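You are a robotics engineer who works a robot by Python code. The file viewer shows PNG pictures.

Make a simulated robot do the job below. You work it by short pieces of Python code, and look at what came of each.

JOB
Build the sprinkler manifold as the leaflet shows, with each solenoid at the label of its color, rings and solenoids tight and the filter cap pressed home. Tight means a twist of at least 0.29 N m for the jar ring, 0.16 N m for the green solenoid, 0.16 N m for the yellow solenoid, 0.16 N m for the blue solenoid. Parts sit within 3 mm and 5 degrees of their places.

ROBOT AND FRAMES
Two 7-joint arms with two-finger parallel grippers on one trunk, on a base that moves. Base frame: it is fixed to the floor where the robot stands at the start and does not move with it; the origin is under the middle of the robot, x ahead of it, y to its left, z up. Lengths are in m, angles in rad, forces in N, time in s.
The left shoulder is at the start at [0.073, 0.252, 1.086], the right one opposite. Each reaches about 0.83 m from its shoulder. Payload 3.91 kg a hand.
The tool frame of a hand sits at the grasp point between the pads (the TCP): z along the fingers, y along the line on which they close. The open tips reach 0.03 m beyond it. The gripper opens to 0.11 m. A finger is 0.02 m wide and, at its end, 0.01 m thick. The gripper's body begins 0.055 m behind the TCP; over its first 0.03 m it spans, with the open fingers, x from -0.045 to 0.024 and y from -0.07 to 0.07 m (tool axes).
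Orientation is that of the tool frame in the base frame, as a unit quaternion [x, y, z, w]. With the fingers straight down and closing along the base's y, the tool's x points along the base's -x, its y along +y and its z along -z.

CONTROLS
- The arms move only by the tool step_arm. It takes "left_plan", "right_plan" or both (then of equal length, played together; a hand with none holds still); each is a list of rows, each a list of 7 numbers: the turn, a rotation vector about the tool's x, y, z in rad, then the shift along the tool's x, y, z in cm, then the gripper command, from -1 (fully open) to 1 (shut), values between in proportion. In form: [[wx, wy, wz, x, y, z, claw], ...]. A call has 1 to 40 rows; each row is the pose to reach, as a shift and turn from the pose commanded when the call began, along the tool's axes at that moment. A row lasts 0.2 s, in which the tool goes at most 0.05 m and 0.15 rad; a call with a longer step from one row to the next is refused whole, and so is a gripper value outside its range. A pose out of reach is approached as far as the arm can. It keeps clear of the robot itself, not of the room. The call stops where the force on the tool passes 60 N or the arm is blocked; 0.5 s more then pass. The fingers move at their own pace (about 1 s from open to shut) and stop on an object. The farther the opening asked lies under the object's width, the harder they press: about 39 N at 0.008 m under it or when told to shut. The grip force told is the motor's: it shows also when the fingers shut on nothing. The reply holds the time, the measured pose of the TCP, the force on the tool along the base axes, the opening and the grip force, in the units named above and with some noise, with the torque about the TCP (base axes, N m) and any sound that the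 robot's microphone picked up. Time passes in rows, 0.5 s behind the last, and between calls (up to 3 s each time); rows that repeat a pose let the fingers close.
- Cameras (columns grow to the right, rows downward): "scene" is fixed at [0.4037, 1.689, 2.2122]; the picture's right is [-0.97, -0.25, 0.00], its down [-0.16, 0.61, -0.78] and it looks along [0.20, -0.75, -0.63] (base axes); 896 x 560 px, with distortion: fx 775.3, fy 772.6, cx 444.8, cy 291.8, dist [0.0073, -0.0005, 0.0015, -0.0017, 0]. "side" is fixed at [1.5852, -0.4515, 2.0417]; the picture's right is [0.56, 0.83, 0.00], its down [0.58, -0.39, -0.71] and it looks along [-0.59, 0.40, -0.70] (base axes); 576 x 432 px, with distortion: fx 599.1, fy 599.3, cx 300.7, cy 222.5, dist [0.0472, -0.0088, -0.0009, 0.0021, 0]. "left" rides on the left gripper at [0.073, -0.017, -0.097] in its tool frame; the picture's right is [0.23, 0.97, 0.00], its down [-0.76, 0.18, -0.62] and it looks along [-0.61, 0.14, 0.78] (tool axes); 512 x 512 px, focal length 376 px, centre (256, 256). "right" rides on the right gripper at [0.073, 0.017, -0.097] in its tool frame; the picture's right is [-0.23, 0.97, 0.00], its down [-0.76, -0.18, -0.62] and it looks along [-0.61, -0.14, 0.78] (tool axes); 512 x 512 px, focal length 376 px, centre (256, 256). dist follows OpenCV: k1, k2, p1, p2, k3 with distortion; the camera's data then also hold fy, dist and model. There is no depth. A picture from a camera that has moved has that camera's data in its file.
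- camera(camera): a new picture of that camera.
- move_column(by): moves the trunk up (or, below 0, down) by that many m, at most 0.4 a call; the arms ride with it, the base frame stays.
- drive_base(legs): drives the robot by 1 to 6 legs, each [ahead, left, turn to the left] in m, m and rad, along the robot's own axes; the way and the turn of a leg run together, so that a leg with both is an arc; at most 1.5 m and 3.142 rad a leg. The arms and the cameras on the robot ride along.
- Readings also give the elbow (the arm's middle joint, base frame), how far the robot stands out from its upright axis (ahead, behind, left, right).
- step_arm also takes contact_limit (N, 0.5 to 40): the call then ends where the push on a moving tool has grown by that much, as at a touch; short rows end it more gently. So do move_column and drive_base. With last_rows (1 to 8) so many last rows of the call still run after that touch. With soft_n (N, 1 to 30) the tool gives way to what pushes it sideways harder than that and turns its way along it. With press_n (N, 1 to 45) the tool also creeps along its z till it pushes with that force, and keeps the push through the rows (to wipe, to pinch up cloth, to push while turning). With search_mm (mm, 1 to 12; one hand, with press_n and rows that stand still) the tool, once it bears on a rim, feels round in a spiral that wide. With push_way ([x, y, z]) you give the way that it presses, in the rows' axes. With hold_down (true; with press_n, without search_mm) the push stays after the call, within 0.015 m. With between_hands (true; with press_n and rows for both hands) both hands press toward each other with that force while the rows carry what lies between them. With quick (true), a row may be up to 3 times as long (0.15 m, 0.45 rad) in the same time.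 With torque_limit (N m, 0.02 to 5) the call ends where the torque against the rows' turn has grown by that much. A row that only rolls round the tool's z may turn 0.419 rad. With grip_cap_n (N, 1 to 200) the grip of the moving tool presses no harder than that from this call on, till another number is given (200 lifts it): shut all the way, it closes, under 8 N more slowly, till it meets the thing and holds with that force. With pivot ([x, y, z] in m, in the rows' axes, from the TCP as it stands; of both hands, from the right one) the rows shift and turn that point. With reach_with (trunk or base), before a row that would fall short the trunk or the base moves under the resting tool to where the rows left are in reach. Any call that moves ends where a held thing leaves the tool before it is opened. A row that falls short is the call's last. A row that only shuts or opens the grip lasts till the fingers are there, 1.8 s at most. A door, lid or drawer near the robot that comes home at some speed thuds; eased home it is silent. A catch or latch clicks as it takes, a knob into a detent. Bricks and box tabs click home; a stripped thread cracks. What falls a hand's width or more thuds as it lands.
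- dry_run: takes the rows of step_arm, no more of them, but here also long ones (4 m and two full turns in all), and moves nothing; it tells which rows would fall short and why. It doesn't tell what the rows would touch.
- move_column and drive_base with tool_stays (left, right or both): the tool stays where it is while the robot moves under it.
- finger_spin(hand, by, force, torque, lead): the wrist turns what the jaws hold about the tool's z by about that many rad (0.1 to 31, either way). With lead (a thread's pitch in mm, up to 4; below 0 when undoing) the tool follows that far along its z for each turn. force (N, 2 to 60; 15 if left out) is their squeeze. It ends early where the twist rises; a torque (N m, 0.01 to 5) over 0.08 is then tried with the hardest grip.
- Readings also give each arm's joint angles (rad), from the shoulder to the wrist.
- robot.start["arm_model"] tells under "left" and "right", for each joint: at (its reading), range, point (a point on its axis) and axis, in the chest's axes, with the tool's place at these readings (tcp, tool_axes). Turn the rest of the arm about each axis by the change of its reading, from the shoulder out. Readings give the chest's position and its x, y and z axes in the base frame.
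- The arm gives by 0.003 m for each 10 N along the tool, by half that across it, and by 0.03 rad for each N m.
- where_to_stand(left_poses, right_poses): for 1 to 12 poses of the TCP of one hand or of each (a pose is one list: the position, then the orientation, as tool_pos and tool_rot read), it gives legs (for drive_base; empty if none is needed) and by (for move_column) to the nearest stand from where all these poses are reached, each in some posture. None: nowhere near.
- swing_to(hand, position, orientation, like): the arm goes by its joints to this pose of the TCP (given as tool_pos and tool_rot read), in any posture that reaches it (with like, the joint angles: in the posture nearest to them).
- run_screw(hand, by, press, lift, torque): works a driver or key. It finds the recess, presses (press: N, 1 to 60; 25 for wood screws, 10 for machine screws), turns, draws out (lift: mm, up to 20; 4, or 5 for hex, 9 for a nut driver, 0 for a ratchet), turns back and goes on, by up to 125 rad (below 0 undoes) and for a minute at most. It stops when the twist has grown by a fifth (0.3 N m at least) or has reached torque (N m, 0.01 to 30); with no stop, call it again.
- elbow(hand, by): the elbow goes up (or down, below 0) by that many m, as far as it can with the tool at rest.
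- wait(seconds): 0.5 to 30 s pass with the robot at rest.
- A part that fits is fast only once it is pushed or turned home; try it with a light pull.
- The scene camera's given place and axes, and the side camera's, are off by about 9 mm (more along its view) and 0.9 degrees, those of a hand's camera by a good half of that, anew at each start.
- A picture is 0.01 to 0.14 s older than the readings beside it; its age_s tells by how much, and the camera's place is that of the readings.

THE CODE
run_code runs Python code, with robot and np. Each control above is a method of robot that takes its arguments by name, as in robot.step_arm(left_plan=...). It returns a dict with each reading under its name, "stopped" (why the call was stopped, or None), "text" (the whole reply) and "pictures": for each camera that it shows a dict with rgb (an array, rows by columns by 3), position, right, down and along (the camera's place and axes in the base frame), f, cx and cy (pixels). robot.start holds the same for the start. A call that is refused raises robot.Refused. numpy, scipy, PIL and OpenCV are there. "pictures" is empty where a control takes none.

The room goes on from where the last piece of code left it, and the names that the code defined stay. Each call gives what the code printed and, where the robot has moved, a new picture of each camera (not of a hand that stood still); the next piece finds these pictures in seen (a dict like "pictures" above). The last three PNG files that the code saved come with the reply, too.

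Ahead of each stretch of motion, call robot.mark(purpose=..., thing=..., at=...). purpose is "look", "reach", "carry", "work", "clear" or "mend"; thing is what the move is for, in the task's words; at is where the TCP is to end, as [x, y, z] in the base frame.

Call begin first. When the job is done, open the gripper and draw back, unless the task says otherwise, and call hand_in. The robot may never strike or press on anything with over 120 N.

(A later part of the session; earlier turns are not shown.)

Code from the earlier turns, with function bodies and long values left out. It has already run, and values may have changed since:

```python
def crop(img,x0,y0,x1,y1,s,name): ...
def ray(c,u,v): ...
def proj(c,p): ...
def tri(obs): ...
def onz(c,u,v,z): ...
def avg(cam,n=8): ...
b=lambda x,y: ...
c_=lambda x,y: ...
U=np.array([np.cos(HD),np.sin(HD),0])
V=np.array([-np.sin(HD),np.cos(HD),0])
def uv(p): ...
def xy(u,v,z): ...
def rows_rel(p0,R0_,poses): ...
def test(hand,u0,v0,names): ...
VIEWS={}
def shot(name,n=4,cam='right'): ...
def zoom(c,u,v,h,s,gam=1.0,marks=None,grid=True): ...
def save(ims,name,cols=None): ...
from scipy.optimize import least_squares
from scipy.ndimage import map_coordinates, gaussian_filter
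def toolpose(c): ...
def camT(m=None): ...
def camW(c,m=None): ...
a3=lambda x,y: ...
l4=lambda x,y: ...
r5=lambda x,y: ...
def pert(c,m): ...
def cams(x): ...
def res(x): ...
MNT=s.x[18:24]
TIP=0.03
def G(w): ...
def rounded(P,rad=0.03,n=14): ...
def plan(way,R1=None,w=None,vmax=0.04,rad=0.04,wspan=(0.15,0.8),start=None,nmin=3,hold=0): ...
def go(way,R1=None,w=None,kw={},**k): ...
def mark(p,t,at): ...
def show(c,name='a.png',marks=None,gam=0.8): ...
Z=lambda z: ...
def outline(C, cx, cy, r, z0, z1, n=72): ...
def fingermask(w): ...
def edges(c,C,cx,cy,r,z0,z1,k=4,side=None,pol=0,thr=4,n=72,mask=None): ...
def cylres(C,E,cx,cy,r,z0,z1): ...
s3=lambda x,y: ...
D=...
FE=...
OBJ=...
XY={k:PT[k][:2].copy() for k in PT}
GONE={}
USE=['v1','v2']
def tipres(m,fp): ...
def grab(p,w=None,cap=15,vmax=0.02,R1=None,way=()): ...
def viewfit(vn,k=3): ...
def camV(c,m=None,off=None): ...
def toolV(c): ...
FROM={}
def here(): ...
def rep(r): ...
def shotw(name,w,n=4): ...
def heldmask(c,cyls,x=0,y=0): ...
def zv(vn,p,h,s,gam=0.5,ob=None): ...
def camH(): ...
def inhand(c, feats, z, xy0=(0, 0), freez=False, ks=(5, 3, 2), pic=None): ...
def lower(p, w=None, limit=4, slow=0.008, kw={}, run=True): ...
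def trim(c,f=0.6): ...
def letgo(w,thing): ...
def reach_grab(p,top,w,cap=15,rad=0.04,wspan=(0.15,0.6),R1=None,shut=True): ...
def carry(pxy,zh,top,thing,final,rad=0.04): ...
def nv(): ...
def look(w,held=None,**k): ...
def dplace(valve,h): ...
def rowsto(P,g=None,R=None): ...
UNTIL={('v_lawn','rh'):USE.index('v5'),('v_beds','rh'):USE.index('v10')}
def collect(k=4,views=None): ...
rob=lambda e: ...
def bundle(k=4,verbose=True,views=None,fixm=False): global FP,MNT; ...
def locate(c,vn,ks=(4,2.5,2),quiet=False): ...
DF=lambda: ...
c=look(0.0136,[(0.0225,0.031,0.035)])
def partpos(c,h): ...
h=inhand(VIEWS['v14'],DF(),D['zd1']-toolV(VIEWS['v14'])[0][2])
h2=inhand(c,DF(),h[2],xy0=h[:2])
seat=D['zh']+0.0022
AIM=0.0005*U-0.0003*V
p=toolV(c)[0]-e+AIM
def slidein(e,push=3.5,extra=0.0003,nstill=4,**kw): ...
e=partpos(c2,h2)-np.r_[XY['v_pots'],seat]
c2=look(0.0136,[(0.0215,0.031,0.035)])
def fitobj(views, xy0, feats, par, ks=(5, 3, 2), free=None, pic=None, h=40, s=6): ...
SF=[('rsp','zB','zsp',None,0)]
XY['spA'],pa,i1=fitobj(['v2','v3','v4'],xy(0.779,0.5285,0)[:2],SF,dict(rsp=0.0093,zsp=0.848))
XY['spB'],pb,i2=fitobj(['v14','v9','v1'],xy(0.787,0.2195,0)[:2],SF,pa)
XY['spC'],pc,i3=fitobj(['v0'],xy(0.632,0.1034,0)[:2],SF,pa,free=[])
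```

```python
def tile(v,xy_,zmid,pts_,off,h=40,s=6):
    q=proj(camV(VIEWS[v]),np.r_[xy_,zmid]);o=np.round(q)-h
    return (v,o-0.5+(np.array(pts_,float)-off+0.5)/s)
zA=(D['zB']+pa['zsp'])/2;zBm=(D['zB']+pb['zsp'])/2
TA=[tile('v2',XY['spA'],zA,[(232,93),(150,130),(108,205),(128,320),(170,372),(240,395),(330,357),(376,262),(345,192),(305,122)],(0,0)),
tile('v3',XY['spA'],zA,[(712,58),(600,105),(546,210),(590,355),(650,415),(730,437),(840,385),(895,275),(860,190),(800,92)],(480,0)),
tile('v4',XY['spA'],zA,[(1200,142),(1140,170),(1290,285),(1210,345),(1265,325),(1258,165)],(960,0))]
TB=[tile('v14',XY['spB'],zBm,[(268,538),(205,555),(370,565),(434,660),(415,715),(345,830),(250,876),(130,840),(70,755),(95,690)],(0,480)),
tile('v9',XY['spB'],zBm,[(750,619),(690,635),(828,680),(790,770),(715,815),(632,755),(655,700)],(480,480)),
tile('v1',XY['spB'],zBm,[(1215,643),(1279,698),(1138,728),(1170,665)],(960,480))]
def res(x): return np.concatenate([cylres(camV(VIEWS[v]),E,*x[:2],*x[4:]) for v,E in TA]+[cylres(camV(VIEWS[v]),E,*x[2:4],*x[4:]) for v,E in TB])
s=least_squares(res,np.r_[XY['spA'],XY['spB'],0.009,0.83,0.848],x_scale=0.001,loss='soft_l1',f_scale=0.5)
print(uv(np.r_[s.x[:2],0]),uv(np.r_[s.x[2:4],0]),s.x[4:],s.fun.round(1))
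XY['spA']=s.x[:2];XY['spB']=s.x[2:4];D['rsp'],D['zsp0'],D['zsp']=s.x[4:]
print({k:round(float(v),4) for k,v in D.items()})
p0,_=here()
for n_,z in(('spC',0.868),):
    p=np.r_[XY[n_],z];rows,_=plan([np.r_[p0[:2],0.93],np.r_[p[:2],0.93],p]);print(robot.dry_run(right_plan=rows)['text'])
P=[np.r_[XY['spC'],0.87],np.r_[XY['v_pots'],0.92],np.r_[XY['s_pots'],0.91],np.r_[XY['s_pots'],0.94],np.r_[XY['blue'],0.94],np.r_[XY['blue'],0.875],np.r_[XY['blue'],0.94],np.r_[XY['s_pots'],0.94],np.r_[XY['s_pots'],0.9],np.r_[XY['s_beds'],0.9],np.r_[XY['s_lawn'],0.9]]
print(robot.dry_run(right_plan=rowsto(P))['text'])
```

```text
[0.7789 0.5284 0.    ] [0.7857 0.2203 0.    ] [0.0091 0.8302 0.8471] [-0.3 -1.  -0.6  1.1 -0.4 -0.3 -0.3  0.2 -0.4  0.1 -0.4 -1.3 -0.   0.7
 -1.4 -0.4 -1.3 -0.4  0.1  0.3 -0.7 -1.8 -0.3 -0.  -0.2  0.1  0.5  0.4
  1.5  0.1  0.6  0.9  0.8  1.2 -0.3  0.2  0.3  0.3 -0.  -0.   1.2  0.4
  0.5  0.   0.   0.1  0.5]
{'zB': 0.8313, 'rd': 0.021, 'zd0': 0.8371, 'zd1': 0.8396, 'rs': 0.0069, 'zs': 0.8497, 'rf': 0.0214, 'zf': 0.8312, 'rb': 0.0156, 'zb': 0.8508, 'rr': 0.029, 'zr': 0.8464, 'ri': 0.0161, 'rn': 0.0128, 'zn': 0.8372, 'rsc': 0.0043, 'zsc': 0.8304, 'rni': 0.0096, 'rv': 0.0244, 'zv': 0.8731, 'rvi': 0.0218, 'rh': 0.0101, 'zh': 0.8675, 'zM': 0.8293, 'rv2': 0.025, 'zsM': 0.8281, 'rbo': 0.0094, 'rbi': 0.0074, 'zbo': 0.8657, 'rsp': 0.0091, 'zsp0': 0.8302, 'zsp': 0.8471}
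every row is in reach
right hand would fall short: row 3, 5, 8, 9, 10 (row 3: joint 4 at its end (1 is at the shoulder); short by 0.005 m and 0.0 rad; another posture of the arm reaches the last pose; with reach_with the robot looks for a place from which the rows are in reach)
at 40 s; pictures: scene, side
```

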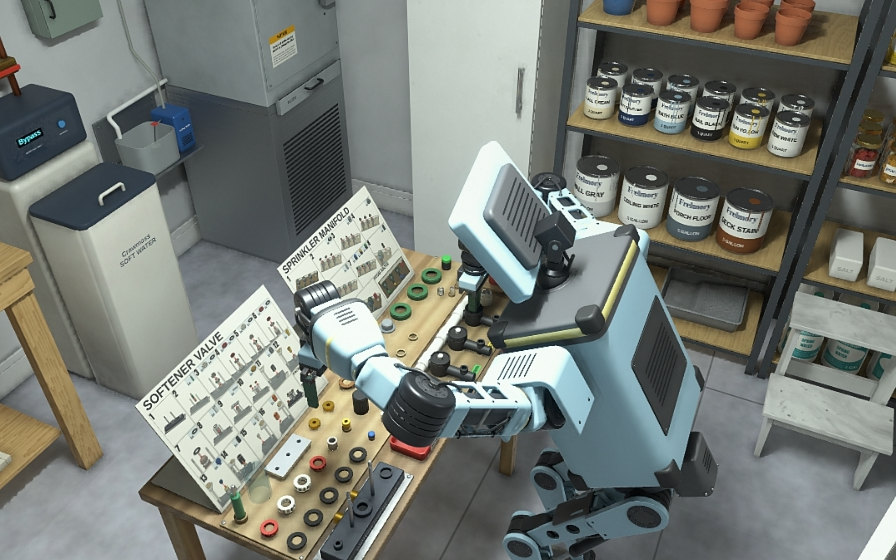

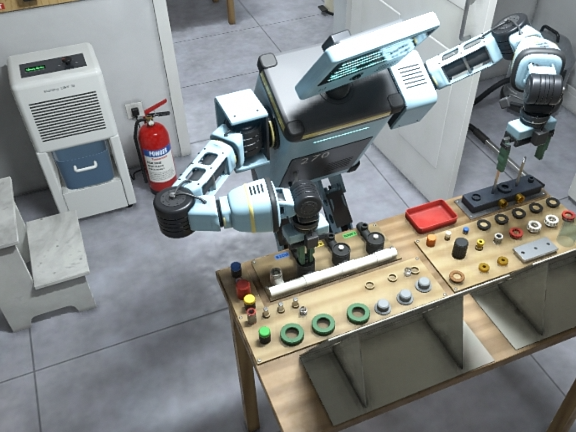

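```python
letgo(0.019,'diaphragm')
XY['n1']=XY['d1'].copy();OBJ['n1']='brass';FROM['n1']=len(USE)
p=np.r_[XY['spC'],0.8385+TIP]
mark('reach','spring',p)
r=reach_grab(p,0.935,0.032,cap=10)
c=look(0.018,[(0.010,0.02,0.04)])
show(c,'a.png',[o[3] for o in c['ob']]+[outline(camV(c),*XY['spC'],D['rsp'],D['zsp0'],D['zsp'])[0]],gam=0.7)
```

```text
t 40.3 stop None | tcp uv [0.6589 0.2844 0.8986] rd [0.658  0.2827 0.8996] rot [-0.0017 -0.0003  0.0022] w 0.0189 gf 0.0 F [0.3, 0.2, -0.6] T [0.01, 0.03, 0.0]
   q [2.072, 0.937, -1.532, 2.304, -1.578, 1.592, -1.777] ["right joints allow a turn about the tool's z of: [4.712, -1.222]"]
t 44.5 stop None | tcp uv [0.6307 0.101  0.8684] rd [0.63   0.1008 0.8674] rot [0.0024 0.0006 0.0034] w 0.0184 gf 10.6 F [0.2, -0.2, 0.6] T [0.0, 0.02, 0.02]
   q [1.92, 1.531, -1.489, 2.304, -1.644, 1.499, -2.37] ["right joints allow a turn about the tool's z of: [5.236, -0.524]"]
no landmarks
at 45 s; pictures: scene, right, side, a.png
```

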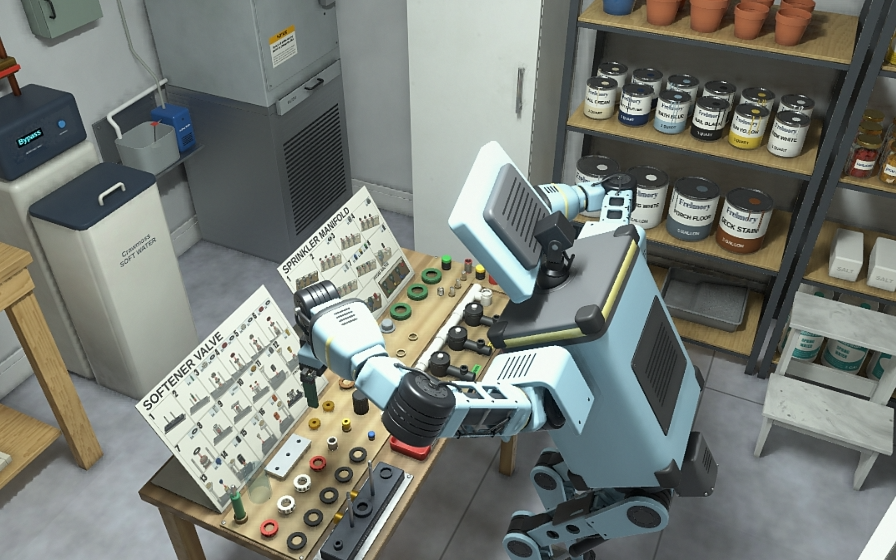

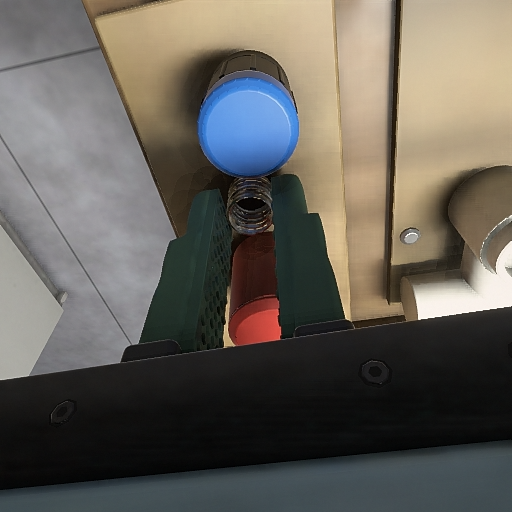

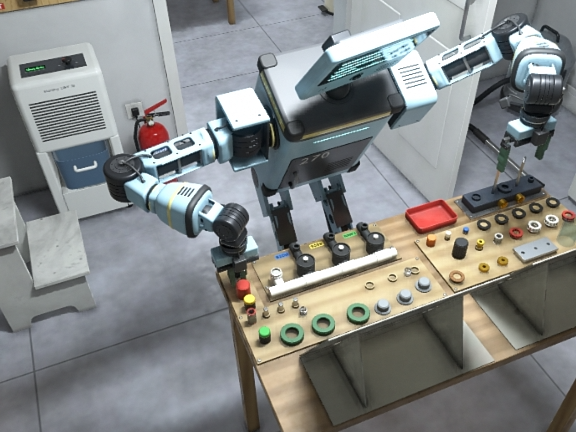

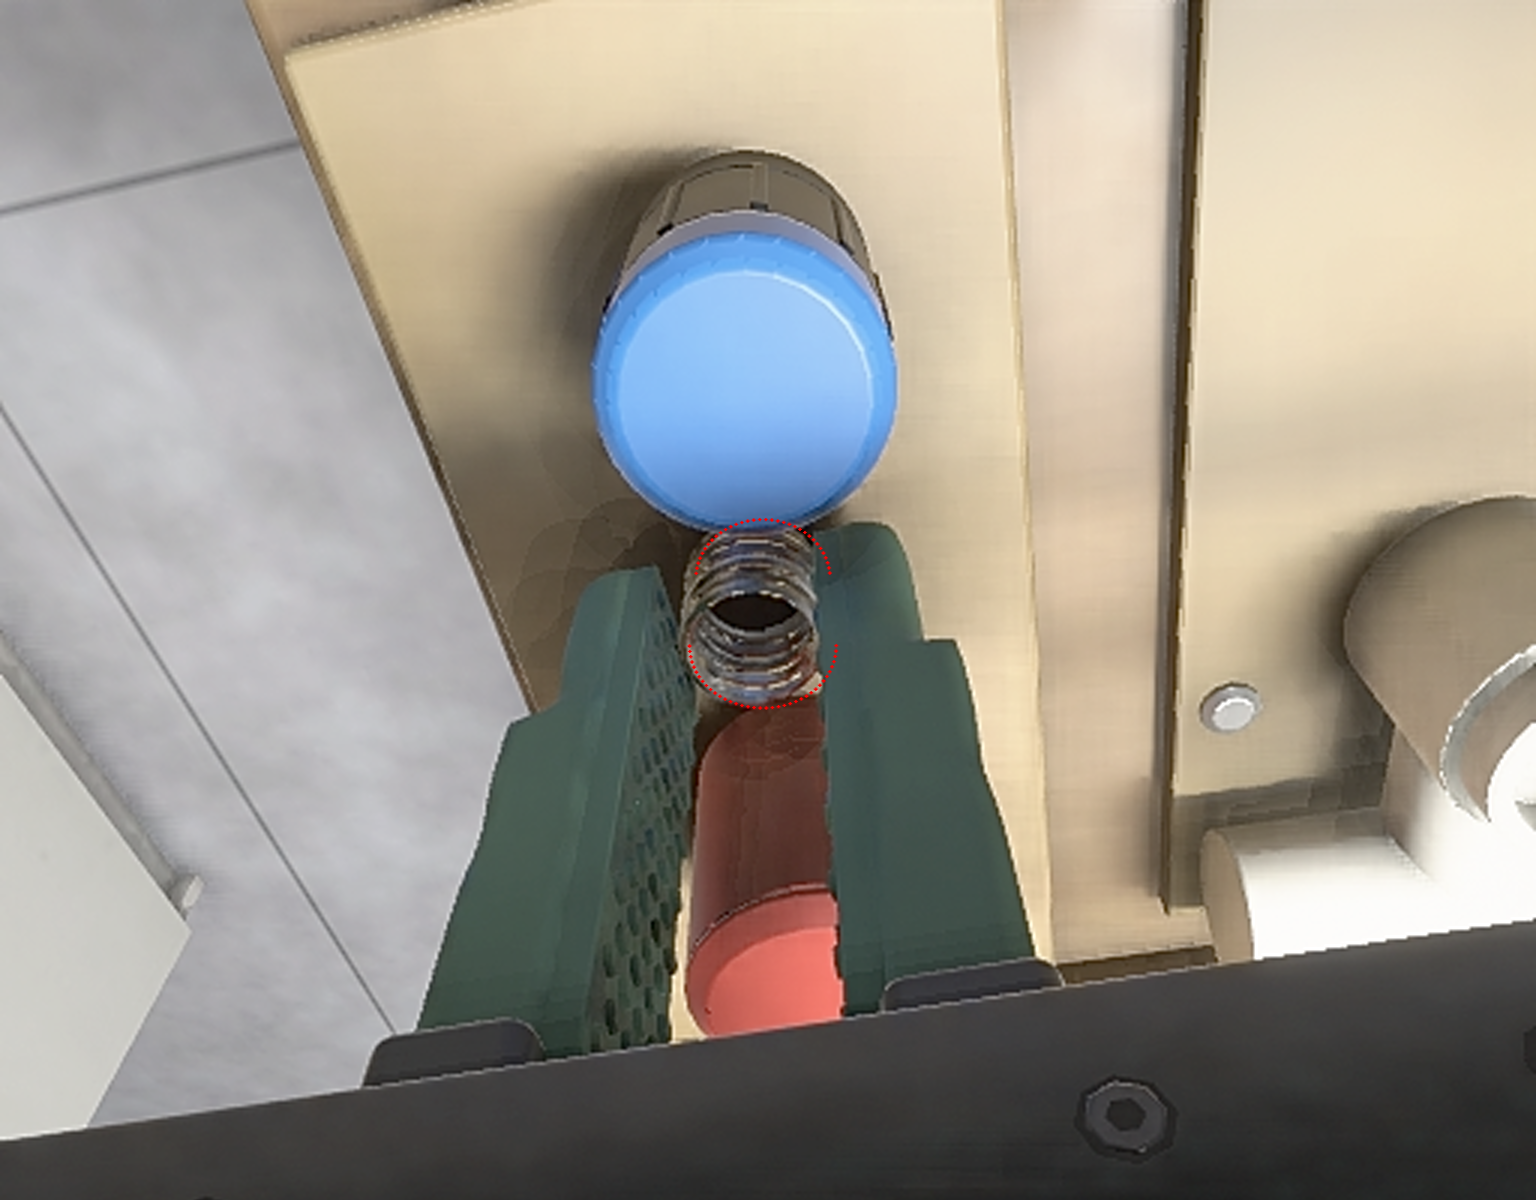

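```python
vg=c
zsb=D['zsp0']+0.0005-toolV(vg)[0][2]   # spring bottom from the TCP
D['zdp']=0.8699;D['zst']=0.8699+D['zs']-D['zd1'];HSP=D['zsp']-D['zsp0']
print(zsb,D['zst'])
pf=np.r_[XY['v_pots'],D['zdp']-zsb]
carry(pf[:2],D['zst']+0.008-zsb,0.945,'spring',pf)
c=look(0.0184,[(0.0098,0.02,-zsb)])
C=camV(c)
save([zoom(c,251,190,60,12,0.55),zoom(c,251,190,60,12,0.55,[outline(C,*XY['v_pots'],D['rs'],D['zdp'],D['zst'],36)[0],outline(camH(),0,0,0.0092,zsb,zsb+HSP,36)[0]])],'a.png',1)
```

```text
-0.03769841777019667 0.8800316084929353
t 47.1 stop None | tcp uv [0.6566 0.2851 0.9272] rd [0.6562 0.2848 0.9256] rot [0.0005 0.0015 0.003 ] w 0.0184 gf 10.2 F [-0.1, 1.0, -0.4] T [-0.01, -0.01, -0.01]
   q [2.103, 0.929, -1.47, 2.302, -1.503, 1.646, -1.768] ["right joints allow a turn about the tool's z of: [4.712, -1.222]"]
v19 off [ 0.0009  0.0008 -0.0009  0.0001  0.0004  0.0006] med 0.18 ['n2', 's_pots', 'v_beds', 'v_pots'] tcp [0.6573 0.2861 0.9263] rot [0.0006 0.0019 0.0036]
at 47 s; pictures: scene, right, side
```

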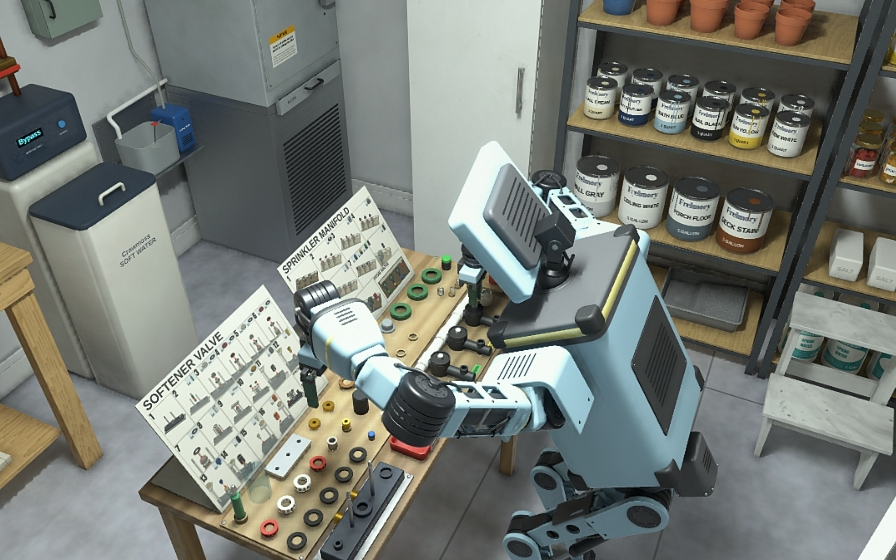

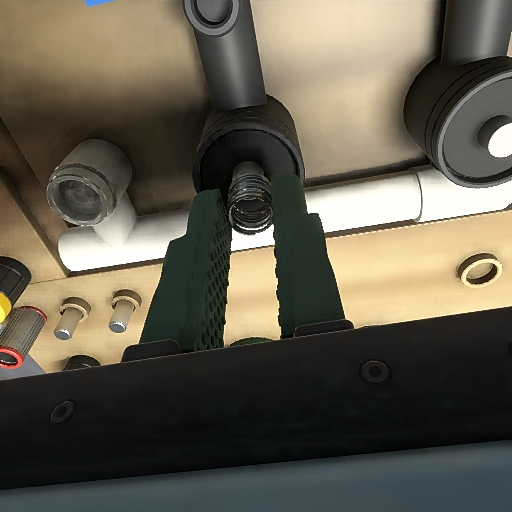

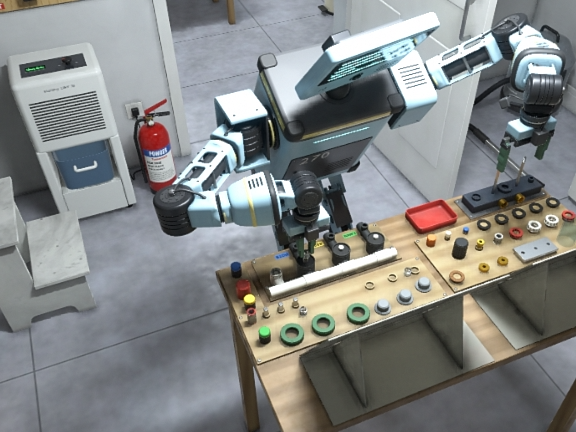

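View /workdir/runs/start0/a.png

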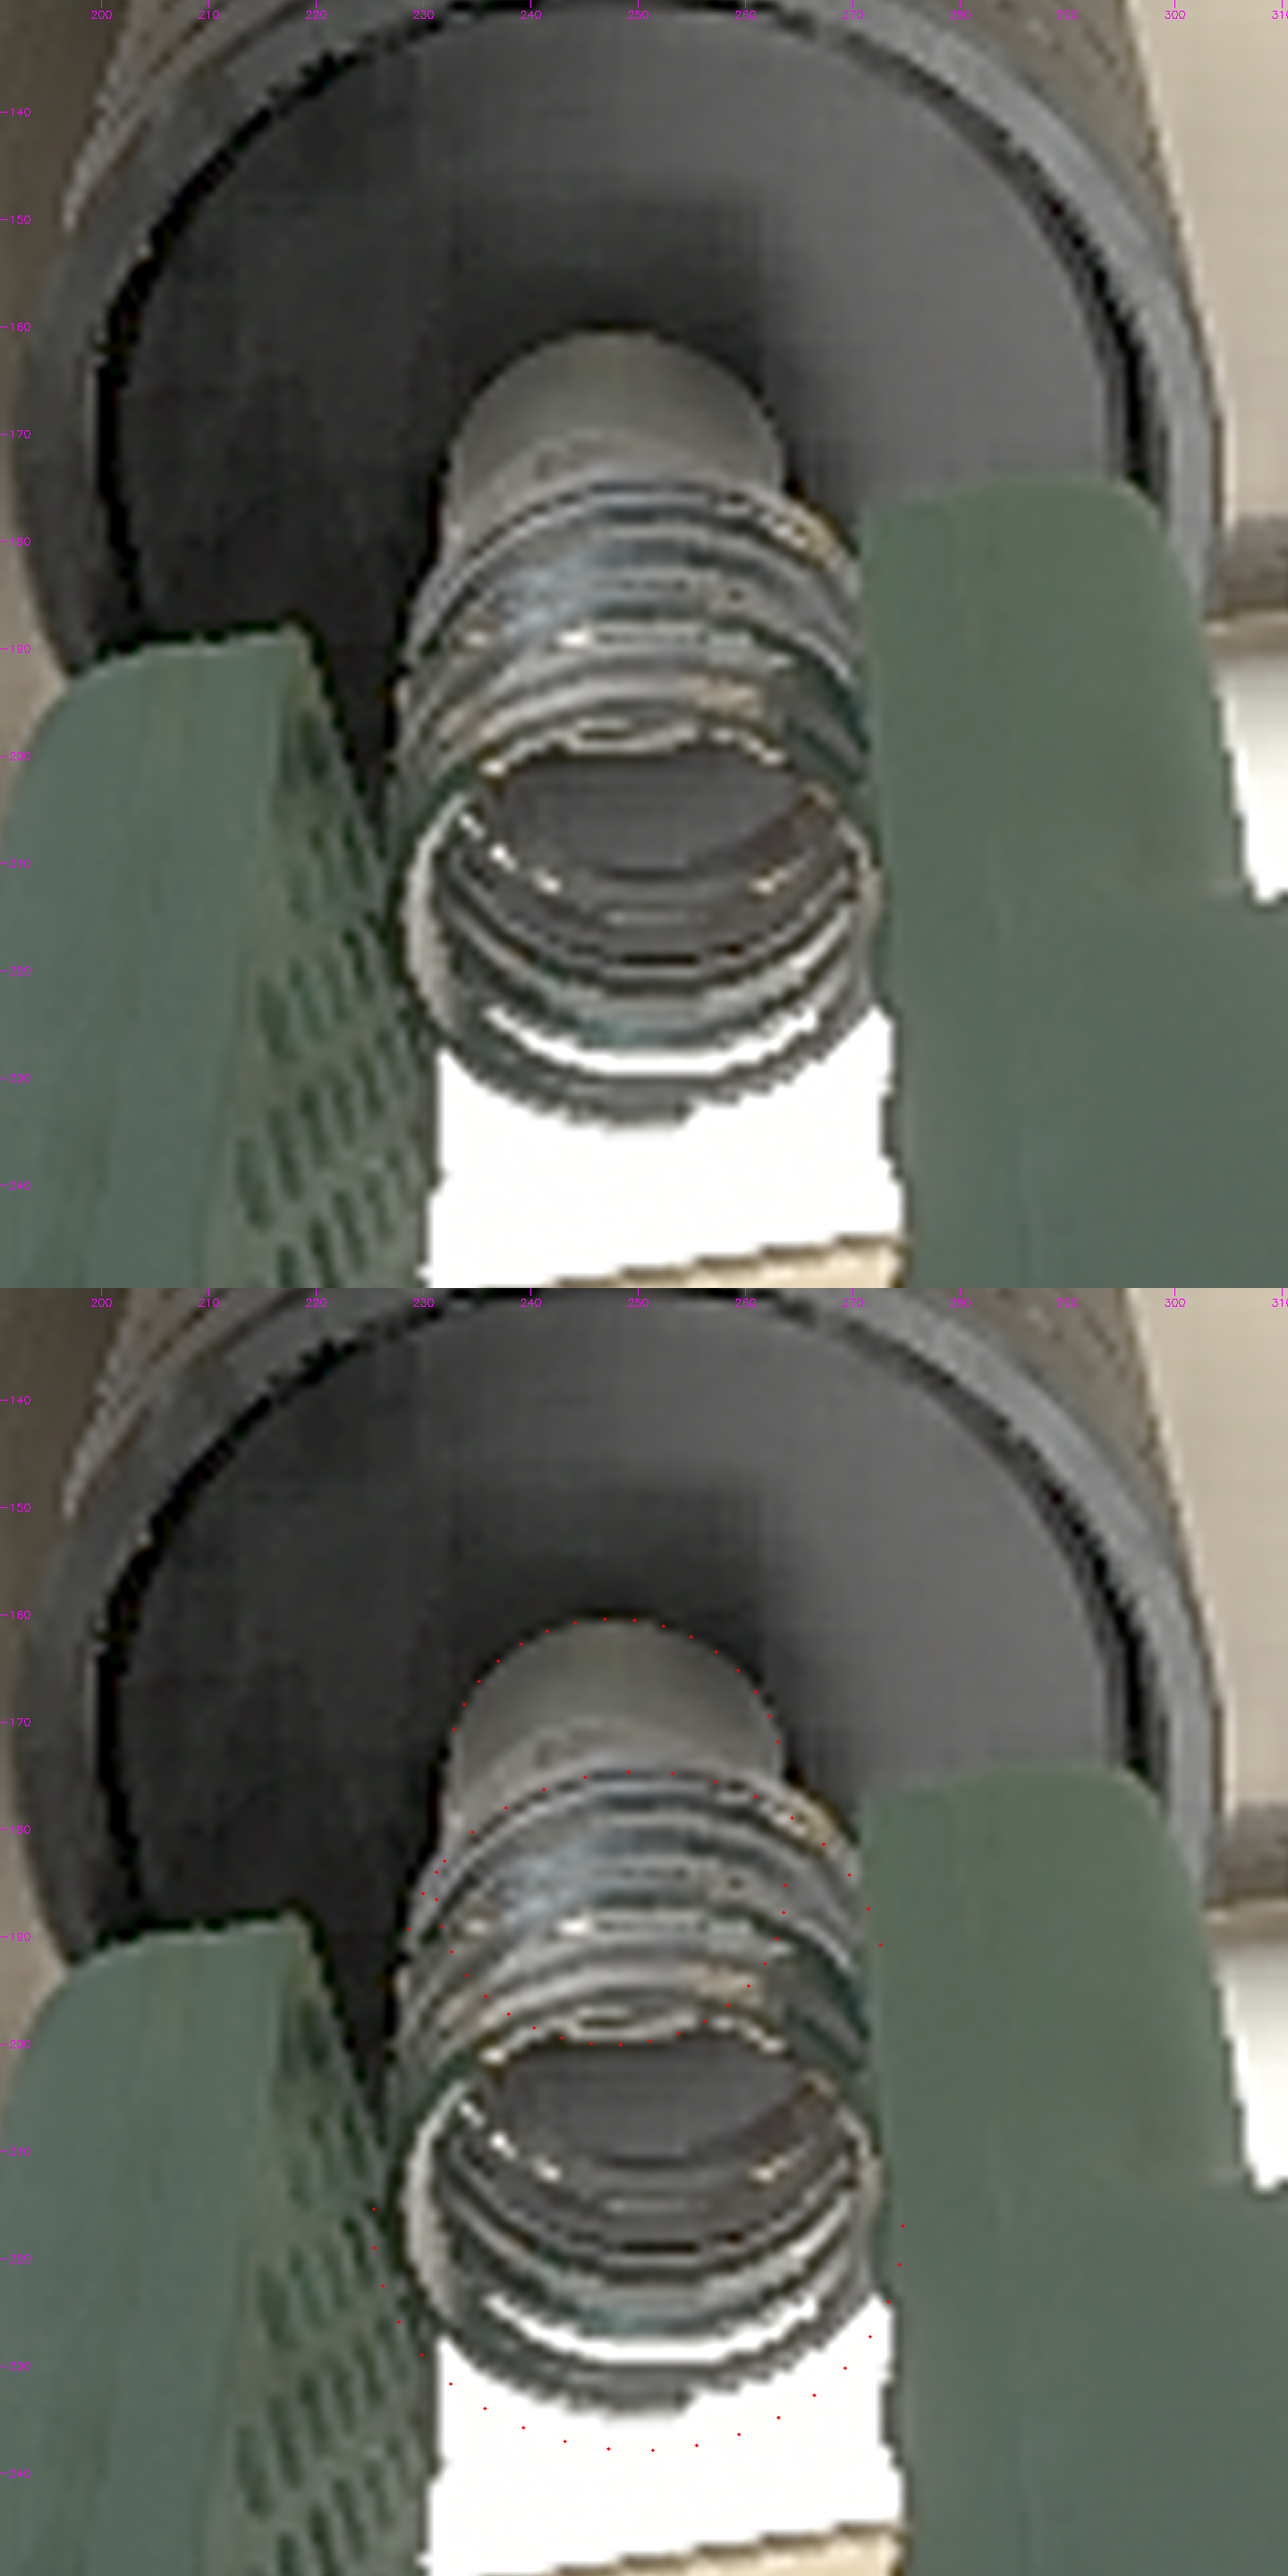

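```python
hs=-0.0003*U+Z(zsb)
e=partpos(c,hs)-np.r_[XY['v_pots'],D['zdp']];print(uv(e))
p=toolV(c)[0]-e
r=lower(p-Z(0.0005),limit=4)
c2=look(0.0184,[(0.0098,0.02,-zsb)]);print('part - seat',uv(partpos(c2,hs)-np.r_[XY['v_pots'],D['zdp']]))
save([zoom(c2,251,195,60,8,0.5)],'a.png')
```

```text
[-0.0004  0.0014  0.0187]
t 49.5 stop stopped in row 10 (right hand): the force on the tool changed by as much as was asked; the commanded pose now lies on the row's line, as far along as the tool got | tcp uv [0.6568 0.2821 0.9102] rd [0.6555 0.2833 0.9101] rot [-0.0002  0.0023  0.005 ] w 0.0184 gf 10.4 F [0.0, 0.3, 0.7] T [-0.01, -0.01, 0.01]
   q [2.084, 0.937, -1.511, 2.306, -1.548, 1.611, -1.775] ["right joints allow a turn about the tool's z of: [4.712, -1.222]", "stopped in row 10 (right hand): the force on the tool changed by as much as was asked; the commanded pose now lies on the row's line, as far along as the tool got"]
v20 off [-0.0001 -0.0001  0.0003  0.0001 -0.0003 -0.0002] med 0.43 ['n2', 's_pots', 'v_pots'] tcp [0.6568 0.282  0.9105] rot [-0.0002  0.002   0.0048]
part - seat [-0.0009 -0.0027  0.0029]
at 50 s; pictures: scene, right, side, a.png
```

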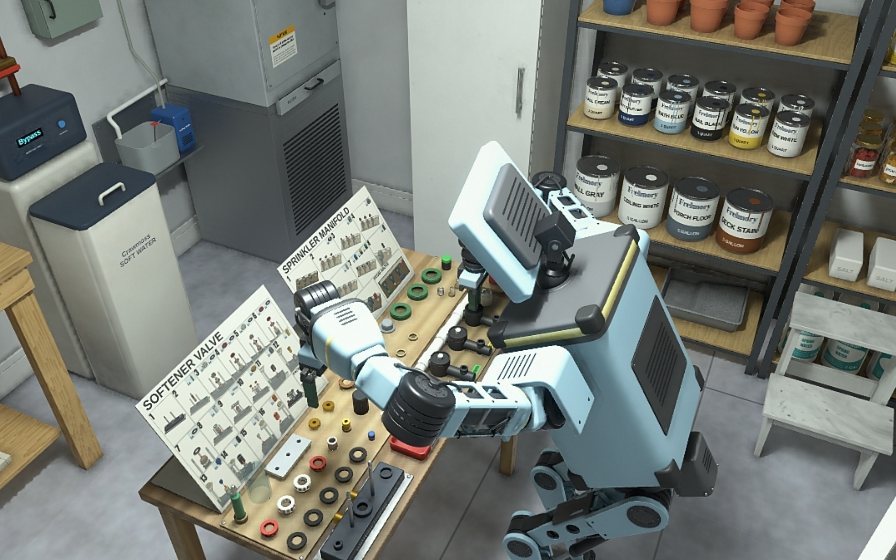

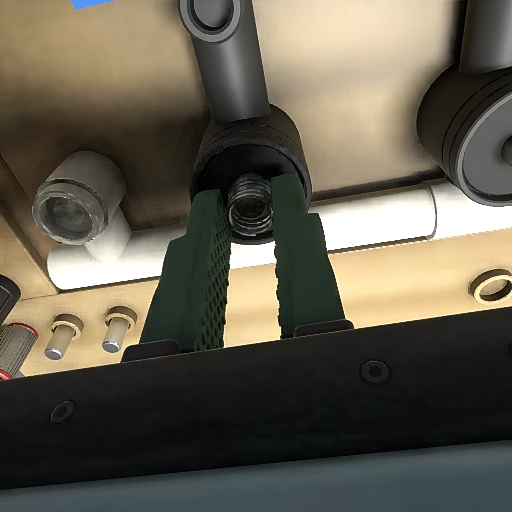

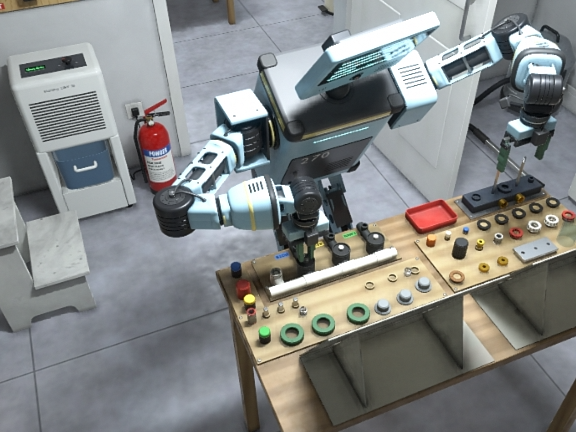

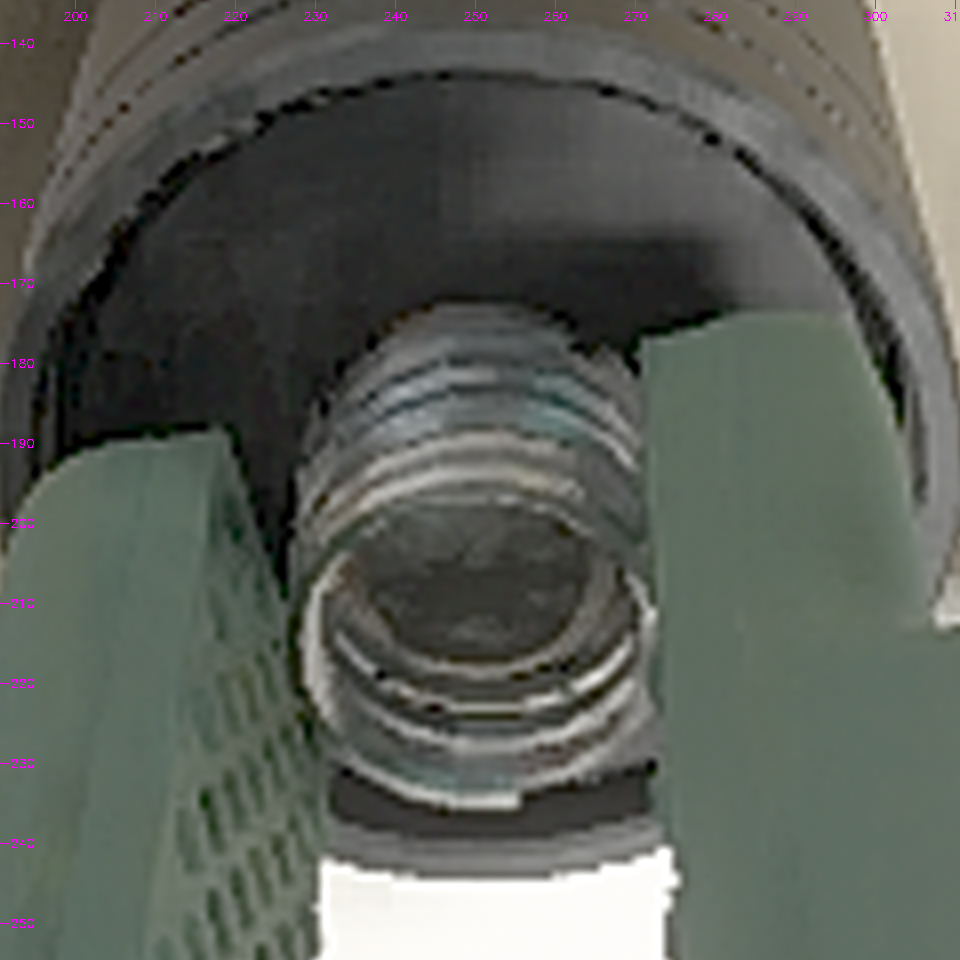

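```python
def coarse(c,vn):
    vi=USE.index(vn);C=camW(c)
    if 'g' not in c: c['g']=gaussian_filter(255*(c['rgb']/255.)**0.7,(0.6,0.6,0))
    if 'mask' not in c: c['mask']=fingermask(c.get('w',0.11))
    gray=gaussian_filter(c['g'].mean(2),0.6);gy,gx=np.gradient(gray)
    P=[];N=[];PO=[]
    for o,t in OBJ.items():
        if vi>=GONE.get(o,999) or vi<FROM.get(o,0): continue
        if (np.r_[XY[o],0.87]-C['position'])@C['along']<0.04: continue
        for f in FE[t]:
            if vi>=UNTIL.get((o,f[0]),999): continue
            p,nr,near,P3=outline(C,*XY[o],D[f[0]],D[f[1]],D[f[2]],40)
            ok=(p.min(1)>10)&(p.max(1)<501)
            if f[3]: ok&=near if f[3]=='near' else ~near
            ok[ok]&=~c['mask'][p[ok,1].astype(int),p[ok,0].astype(int)]
            P.append(P3[ok]);N.append(nr[ok]);PO.append(np.full(ok.sum(),f[4]))
    if not P or sum(map(len,P))<15: return
    P=np.vstack(P);N=np.vstack(N);PO=np.concatenate(PO);best=(-1e9,None)
    g=np.arange(-0.003,0.00301,0.0005)
    for dz in np.arange(-0.003,0.00301,0.00075):
        for dx in g:
            for dy in g:
                d=np.array([dx,dy,dz]);q=np.clip(proj(C,P-d).round().astype(int),0,511)
                e=gx[q[:,1],q[:,0]]*N[:,0]+gy[q[:,1],q[:,0]]*N[:,1];e=np.where(PO==0,np.abs(e),e*PO)
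                sc=np.tanh(e/6).mean()-0.005*(d@d)/0.001**2/2
                if sc>best[0]: best=(sc,d)
    c['off']=np.r_[best[1],0,0,0]
def look(w,held=None,**k):
    vn=nv();c=shotw(vn,w)
    if held: heldmask(c,held)
    USE.append(vn);coarse(c,vn)
    c['ob']=locate(c,vn,ks=(3,2.5,2),**k);c['name']=vn;return c
SGO=np.array([0.0008]*3+[0.0012]*3)
coarse(c2,c2['name']);print(c2['off']);c2['ob']=locate(c2,c2['name'],ks=(3,2.5,2))
print('part - seat',uv(partpos(c2,hs)-np.r_[XY['v_pots'],D['zdp']]))
```

```text
[ 0.0015  0.0025 -0.      0.      0.      0.    ]
v20 off [ 0.0012  0.0026 -0.0004  0.0007 -0.0008 -0.0008] med 0.19 ['n2', 's_pots', 'v_beds', 'v_pots'] tcp [0.6575 0.285  0.9099] rot [0.0005 0.0015 0.0042]
part - seat [-0.0001  0.0003  0.0023]
at 50 s; pictures: none, as the robot has not moved
```

```python
letgo(0.025,'spring')
# more landmarks at the right end, fitted from views already taken
PLN=[('rpn','zB','zpn','near',1),('rpn','zpn','zpn','near',-1)]
PLG=[('rp','zpn','zp','far',0)]
vs=['v15','v16','v17','v19','v20']
XY['p3'],pp_,i1=fitobj(vs+['v9','v13'],xy(0.7568,0.2112,0)[:2],PLN+PLG,dict(rpn=0.009,zpn=0.837,rp=0.005,zp=0.8555),h=30,s=5);D.update(pp_)
XY['p2'],_,i2=fitobj(vs,xy(0.7558,0.172,0)[:2],PLN+PLG,{},h=30,s=5)
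FF=[('rfb','zM','zM','near',0),('rfn','zfn','zfn','far',0),('rfi','zfn','zfn',None,1)]
XY['filt'],pf_,i3=fitobj(vs,xy(0.656,0.2005,0)[:2],FF,dict(rfb=0.0155,rfn=0.0135,zfn=0.866,rfi=0.0105),h=50,s=3);D.update(pf_)
save(i1[:2]+i1[-2:]+i2[:2]+i3[:3]+i3[-1:],'a.png',5)
p=np.r_[XY['spB'],0.8385+TIP]
mark('reach','spring',p)
r=reach_grab(p,0.94,0.032,cap=10)
c=look(0.0184,[(0.010,0.02,0.04)])
show(c,'b.png',[o[3] for o in c['ob']]+[outline(camV(c),*XY['spB'],D['rsp'],D['zsp0'],D['zsp'])[0]],gam=0.7)
```

```text
t 50.1 stop None | tcp uv [0.6568 0.2822 0.9102] rd [0.6554 0.2834 0.91  ] rot [-0.0002  0.0023  0.0052] w 0.0253 gf 0.0 F [0.0, -0.7, 0.2] T [0.03, -0.06, 0.0]
   q [2.084, 0.937, -1.511, 2.306, -1.548, 1.611, -1.775] ["right joints allow a turn about the tool's z of: [4.712, -1.222]"]
[0.7541 0.213 ] {'rpn': 0.0096, 'zpn': 0.8379, 'rp': 0.0056, 'zp': 0.8581} med 0.17 n 159
[0.7534 0.1733] {} med 0.18 n 373
[0.6555 0.201 ] {'rfb': 0.0163, 'rfn': 0.0143, 'zfn': 0.866, 'rfi': 0.0113} med 0.2 n 570
t 53.5 stop None | tcp uv [0.7854 0.2186 0.8699] rd [0.7849 0.2181 0.8699] rot [-0.0006  0.0022  0.006 ] w 0.0182 gf 7.6 F [0.1, -0.9, 0.4] T [-0.01, 0.0, 0.0]
   q [1.997, 0.913, -1.524, 1.817, -1.641, 1.553, -2.243] ["right joints allow a turn about the tool's z of: [5.236, -0.698]"]
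v21 off [-0.0002  0.0012  0.0002  0.0006  0.      0.0002] med 0.29 ['ring1', 'ring2', 'ring3'] tcp [0.785  0.2198 0.8701] rot [0.     0.0022 0.0061]
at 54 s; pictures: scene, right, side, a.png, b.png
```

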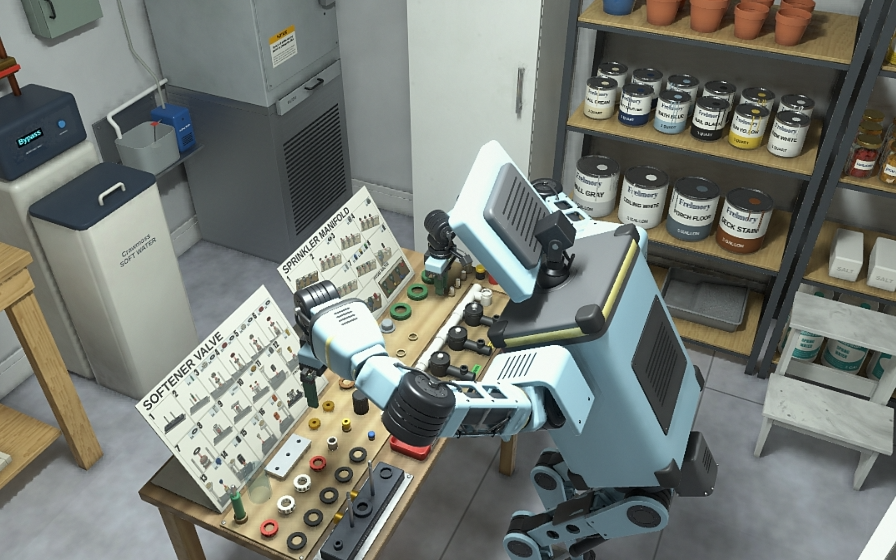

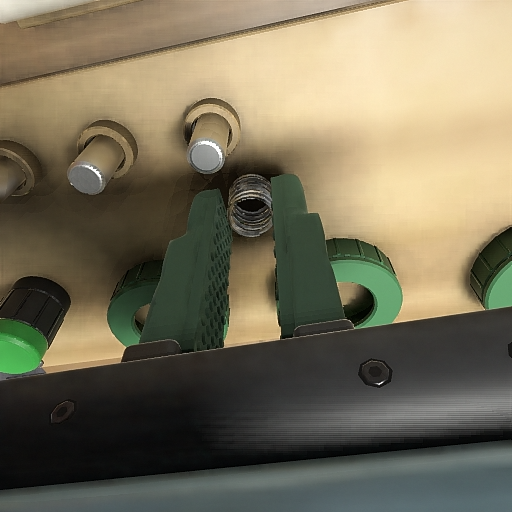

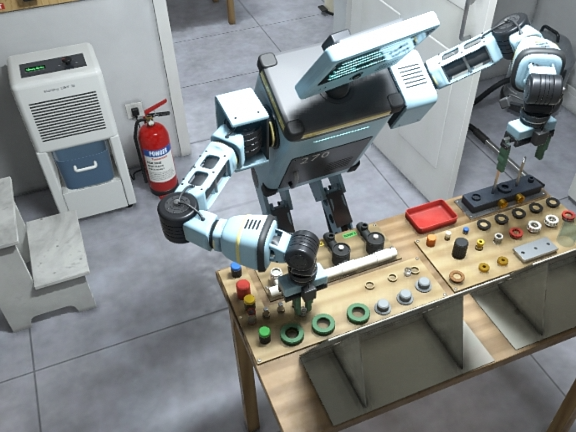

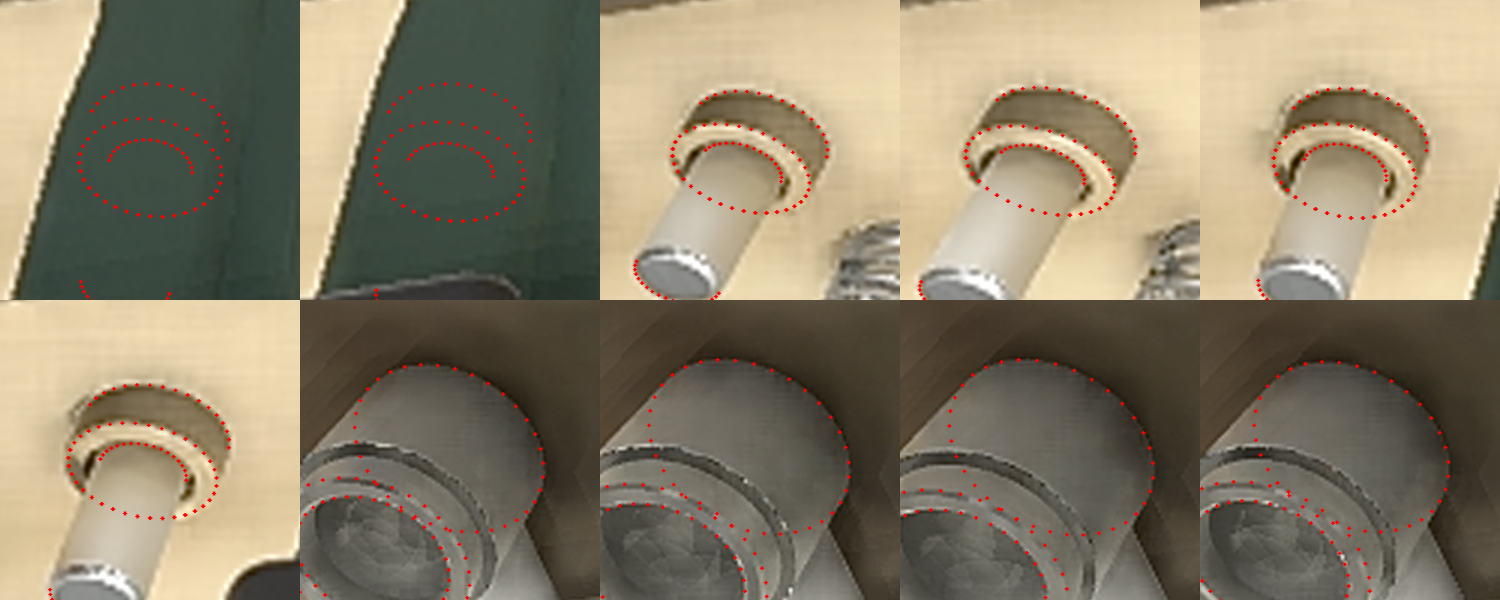

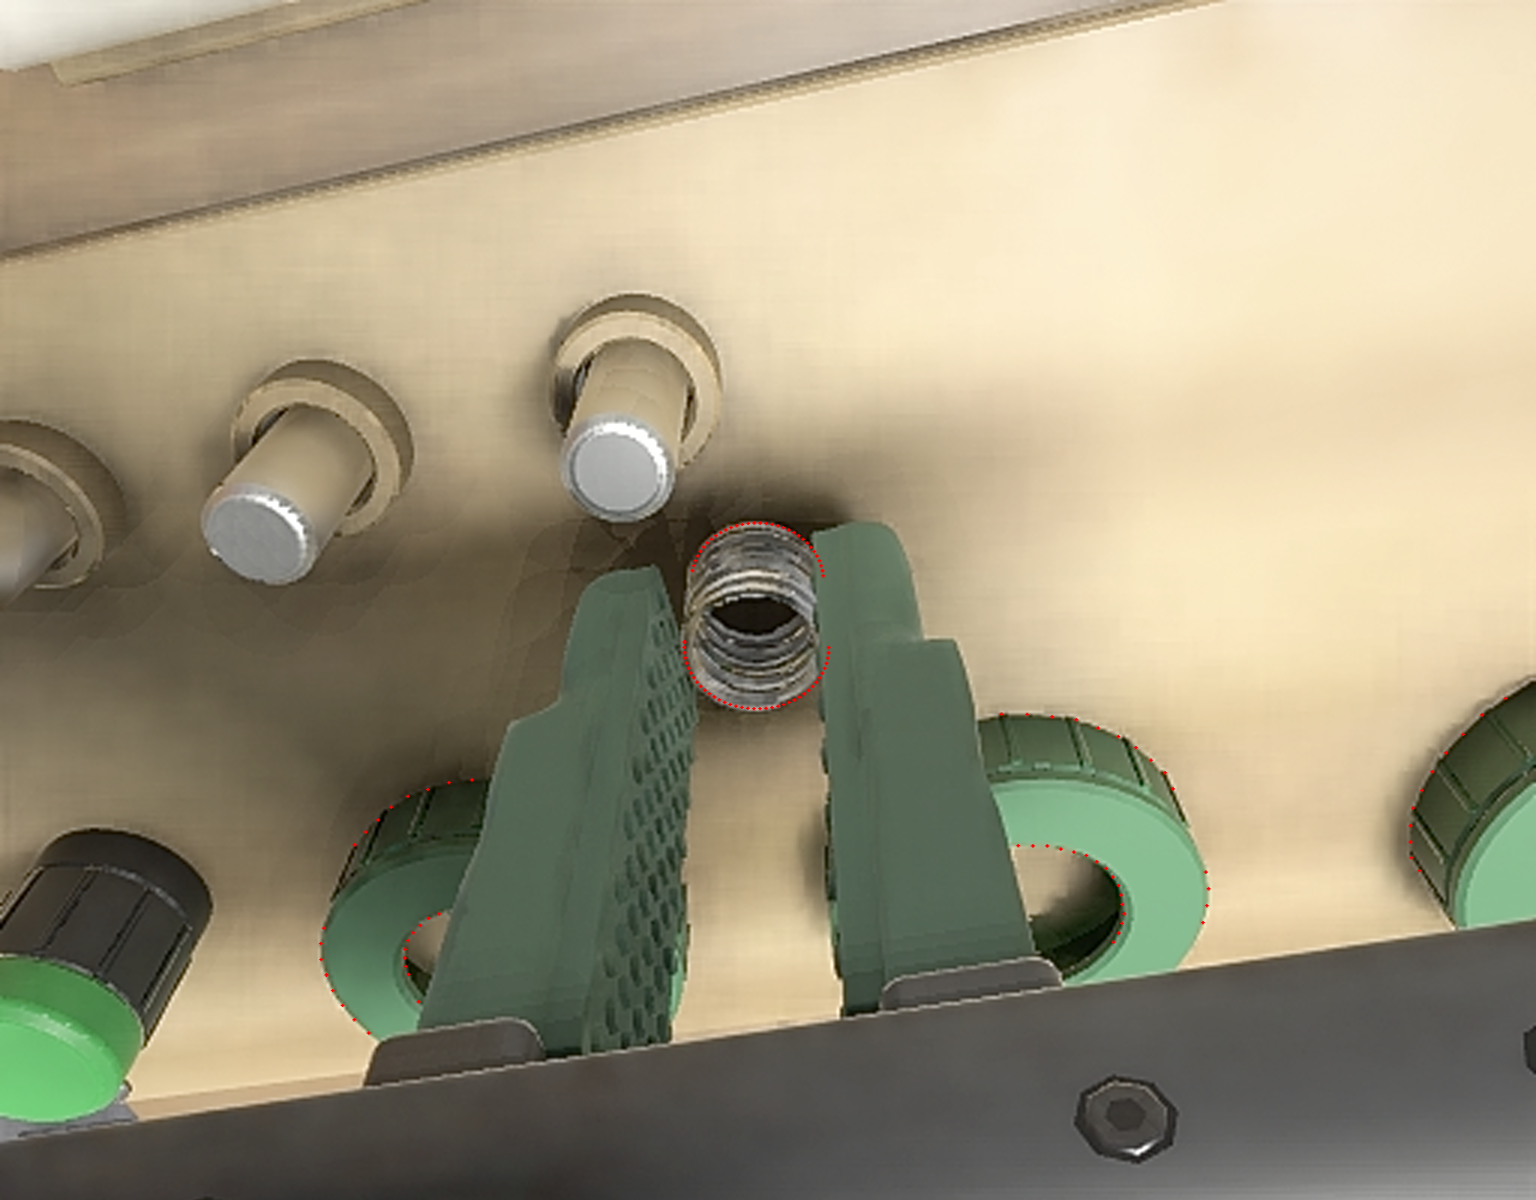

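```python
FE['pnest']=PLN;FE['plunger']=PLG;FE['filt']=FF
XY['p1']=xy(0.7527,0.1333,0)[:2]
for k in '123': XY['pn'+k]=XY['p'+k].copy();OBJ['pn'+k]='pnest';OBJ['p'+k]='plunger'
OBJ['filt']='filt'
vg=c
bundle(3,False);ob=bundle(2,False);print(MNT,uv(toolV(vg)[0]))
def splace(name,valve,vg):
    hs=np.r_[XY[name],D['zsp0']+0.0005]-toolV(vg)[0];hs-=V*(hs@V-0.0002);print('hs',uv(hs))
    seatp=np.r_[XY[valve],D['zdp']];pf=seatp-hs
    carry(pf[:2],D['zst']+0.007-hs[2],0.945,'spring',pf)
    c=look(0.0184,[(0.0098,0.02,-hs[2])]);e=partpos(c,hs)-seatp;print('part - seat',uv(e))
    C=camV(c);im=zoom(c,251,190,55,6,0.55,[outline(C,*XY[valve],D['rs'],D['zdp'],D['zst'],36)[0],outline(camH(),hs[0],hs[1],0.0091,hs[2]-0.0005,hs[2]+HSP-0.0005,36)[0]])
    assert np.linalg.norm(e[:2])<0.004
    r=lower(toolV(c)[0]-e-Z(0.0003),limit=4)
    c2=look(0.0184,[(0.0098,0.02,-hs[2])]);print('part - seat',uv(partpos(c2,hs)-seatp))
    save([im,zoom(c2,251,195,55,6,0.5)],'a.png');return hs,c2
hs,c2=splace('spB','v_beds',vg)
```

```text
[ 0.002   0.0021 -0.0002 -0.0076  0.0039 -0.0036] [0.7848 0.2197 0.8702]
hs [ 0.0009  0.0002 -0.0395]
t 56.2 stop None | tcp uv [0.6599 0.3886 0.9255] rd [0.659  0.3878 0.9257] rot [0.0006 0.0021 0.0057] w 0.0182 gf 8.1 F [-0.2, 0.1, -0.1] T [-0.03, 0.0, 0.01]
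   q [2.115, 0.583, -1.496, 2.18, -1.513, 1.634, -1.546] ["right joints allow a turn about the tool's z of: [4.538, -1.396]"]
v22 off [-0.0008 -0.0001 -0.0003 -0.0012  0.0002 -0.0008] med 0.17 ['n2', 'n3', 'p3', 'pn2', 'pn3', 's_beds', 'v_beds', 'v_lawn', 'v_pots'] tcp [0.6592 0.3882 0.9253] rot [-0.0006  0.0024  0.0048]
part - seat [ 0.0011 -0.0005  0.0159]
t 58.6 stop None | tcp uv [0.6572 0.3899 0.9105] rd [0.6565 0.3881 0.9093] rot [0.0016 0.001  0.0059] w 0.0179 gf 6.9 F [0.4, 0.3, 2.6] T [0.05, 0.01, 0.0]
   q [2.087, 0.583, -1.515, 2.19, -1.553, 1.616, -1.539] ["right joints allow a turn about the tool's z of: [4.538, -1.396]"]
v23 off [-0.0001 -0.0007 -0.0004 -0.0005  0.0005 -0.0014] med 0.16 ['n3', 'p3', 'pn3', 's_beds', 'v_beds', 'v_lawn', 'v_pots'] tcp [0.6572 0.389  0.91  ] rot [0.001  0.0015 0.0045]
part - seat [-0.0009  0.0004  0.0006]
at 59 s; pictures: scene, right, side, a.png
```

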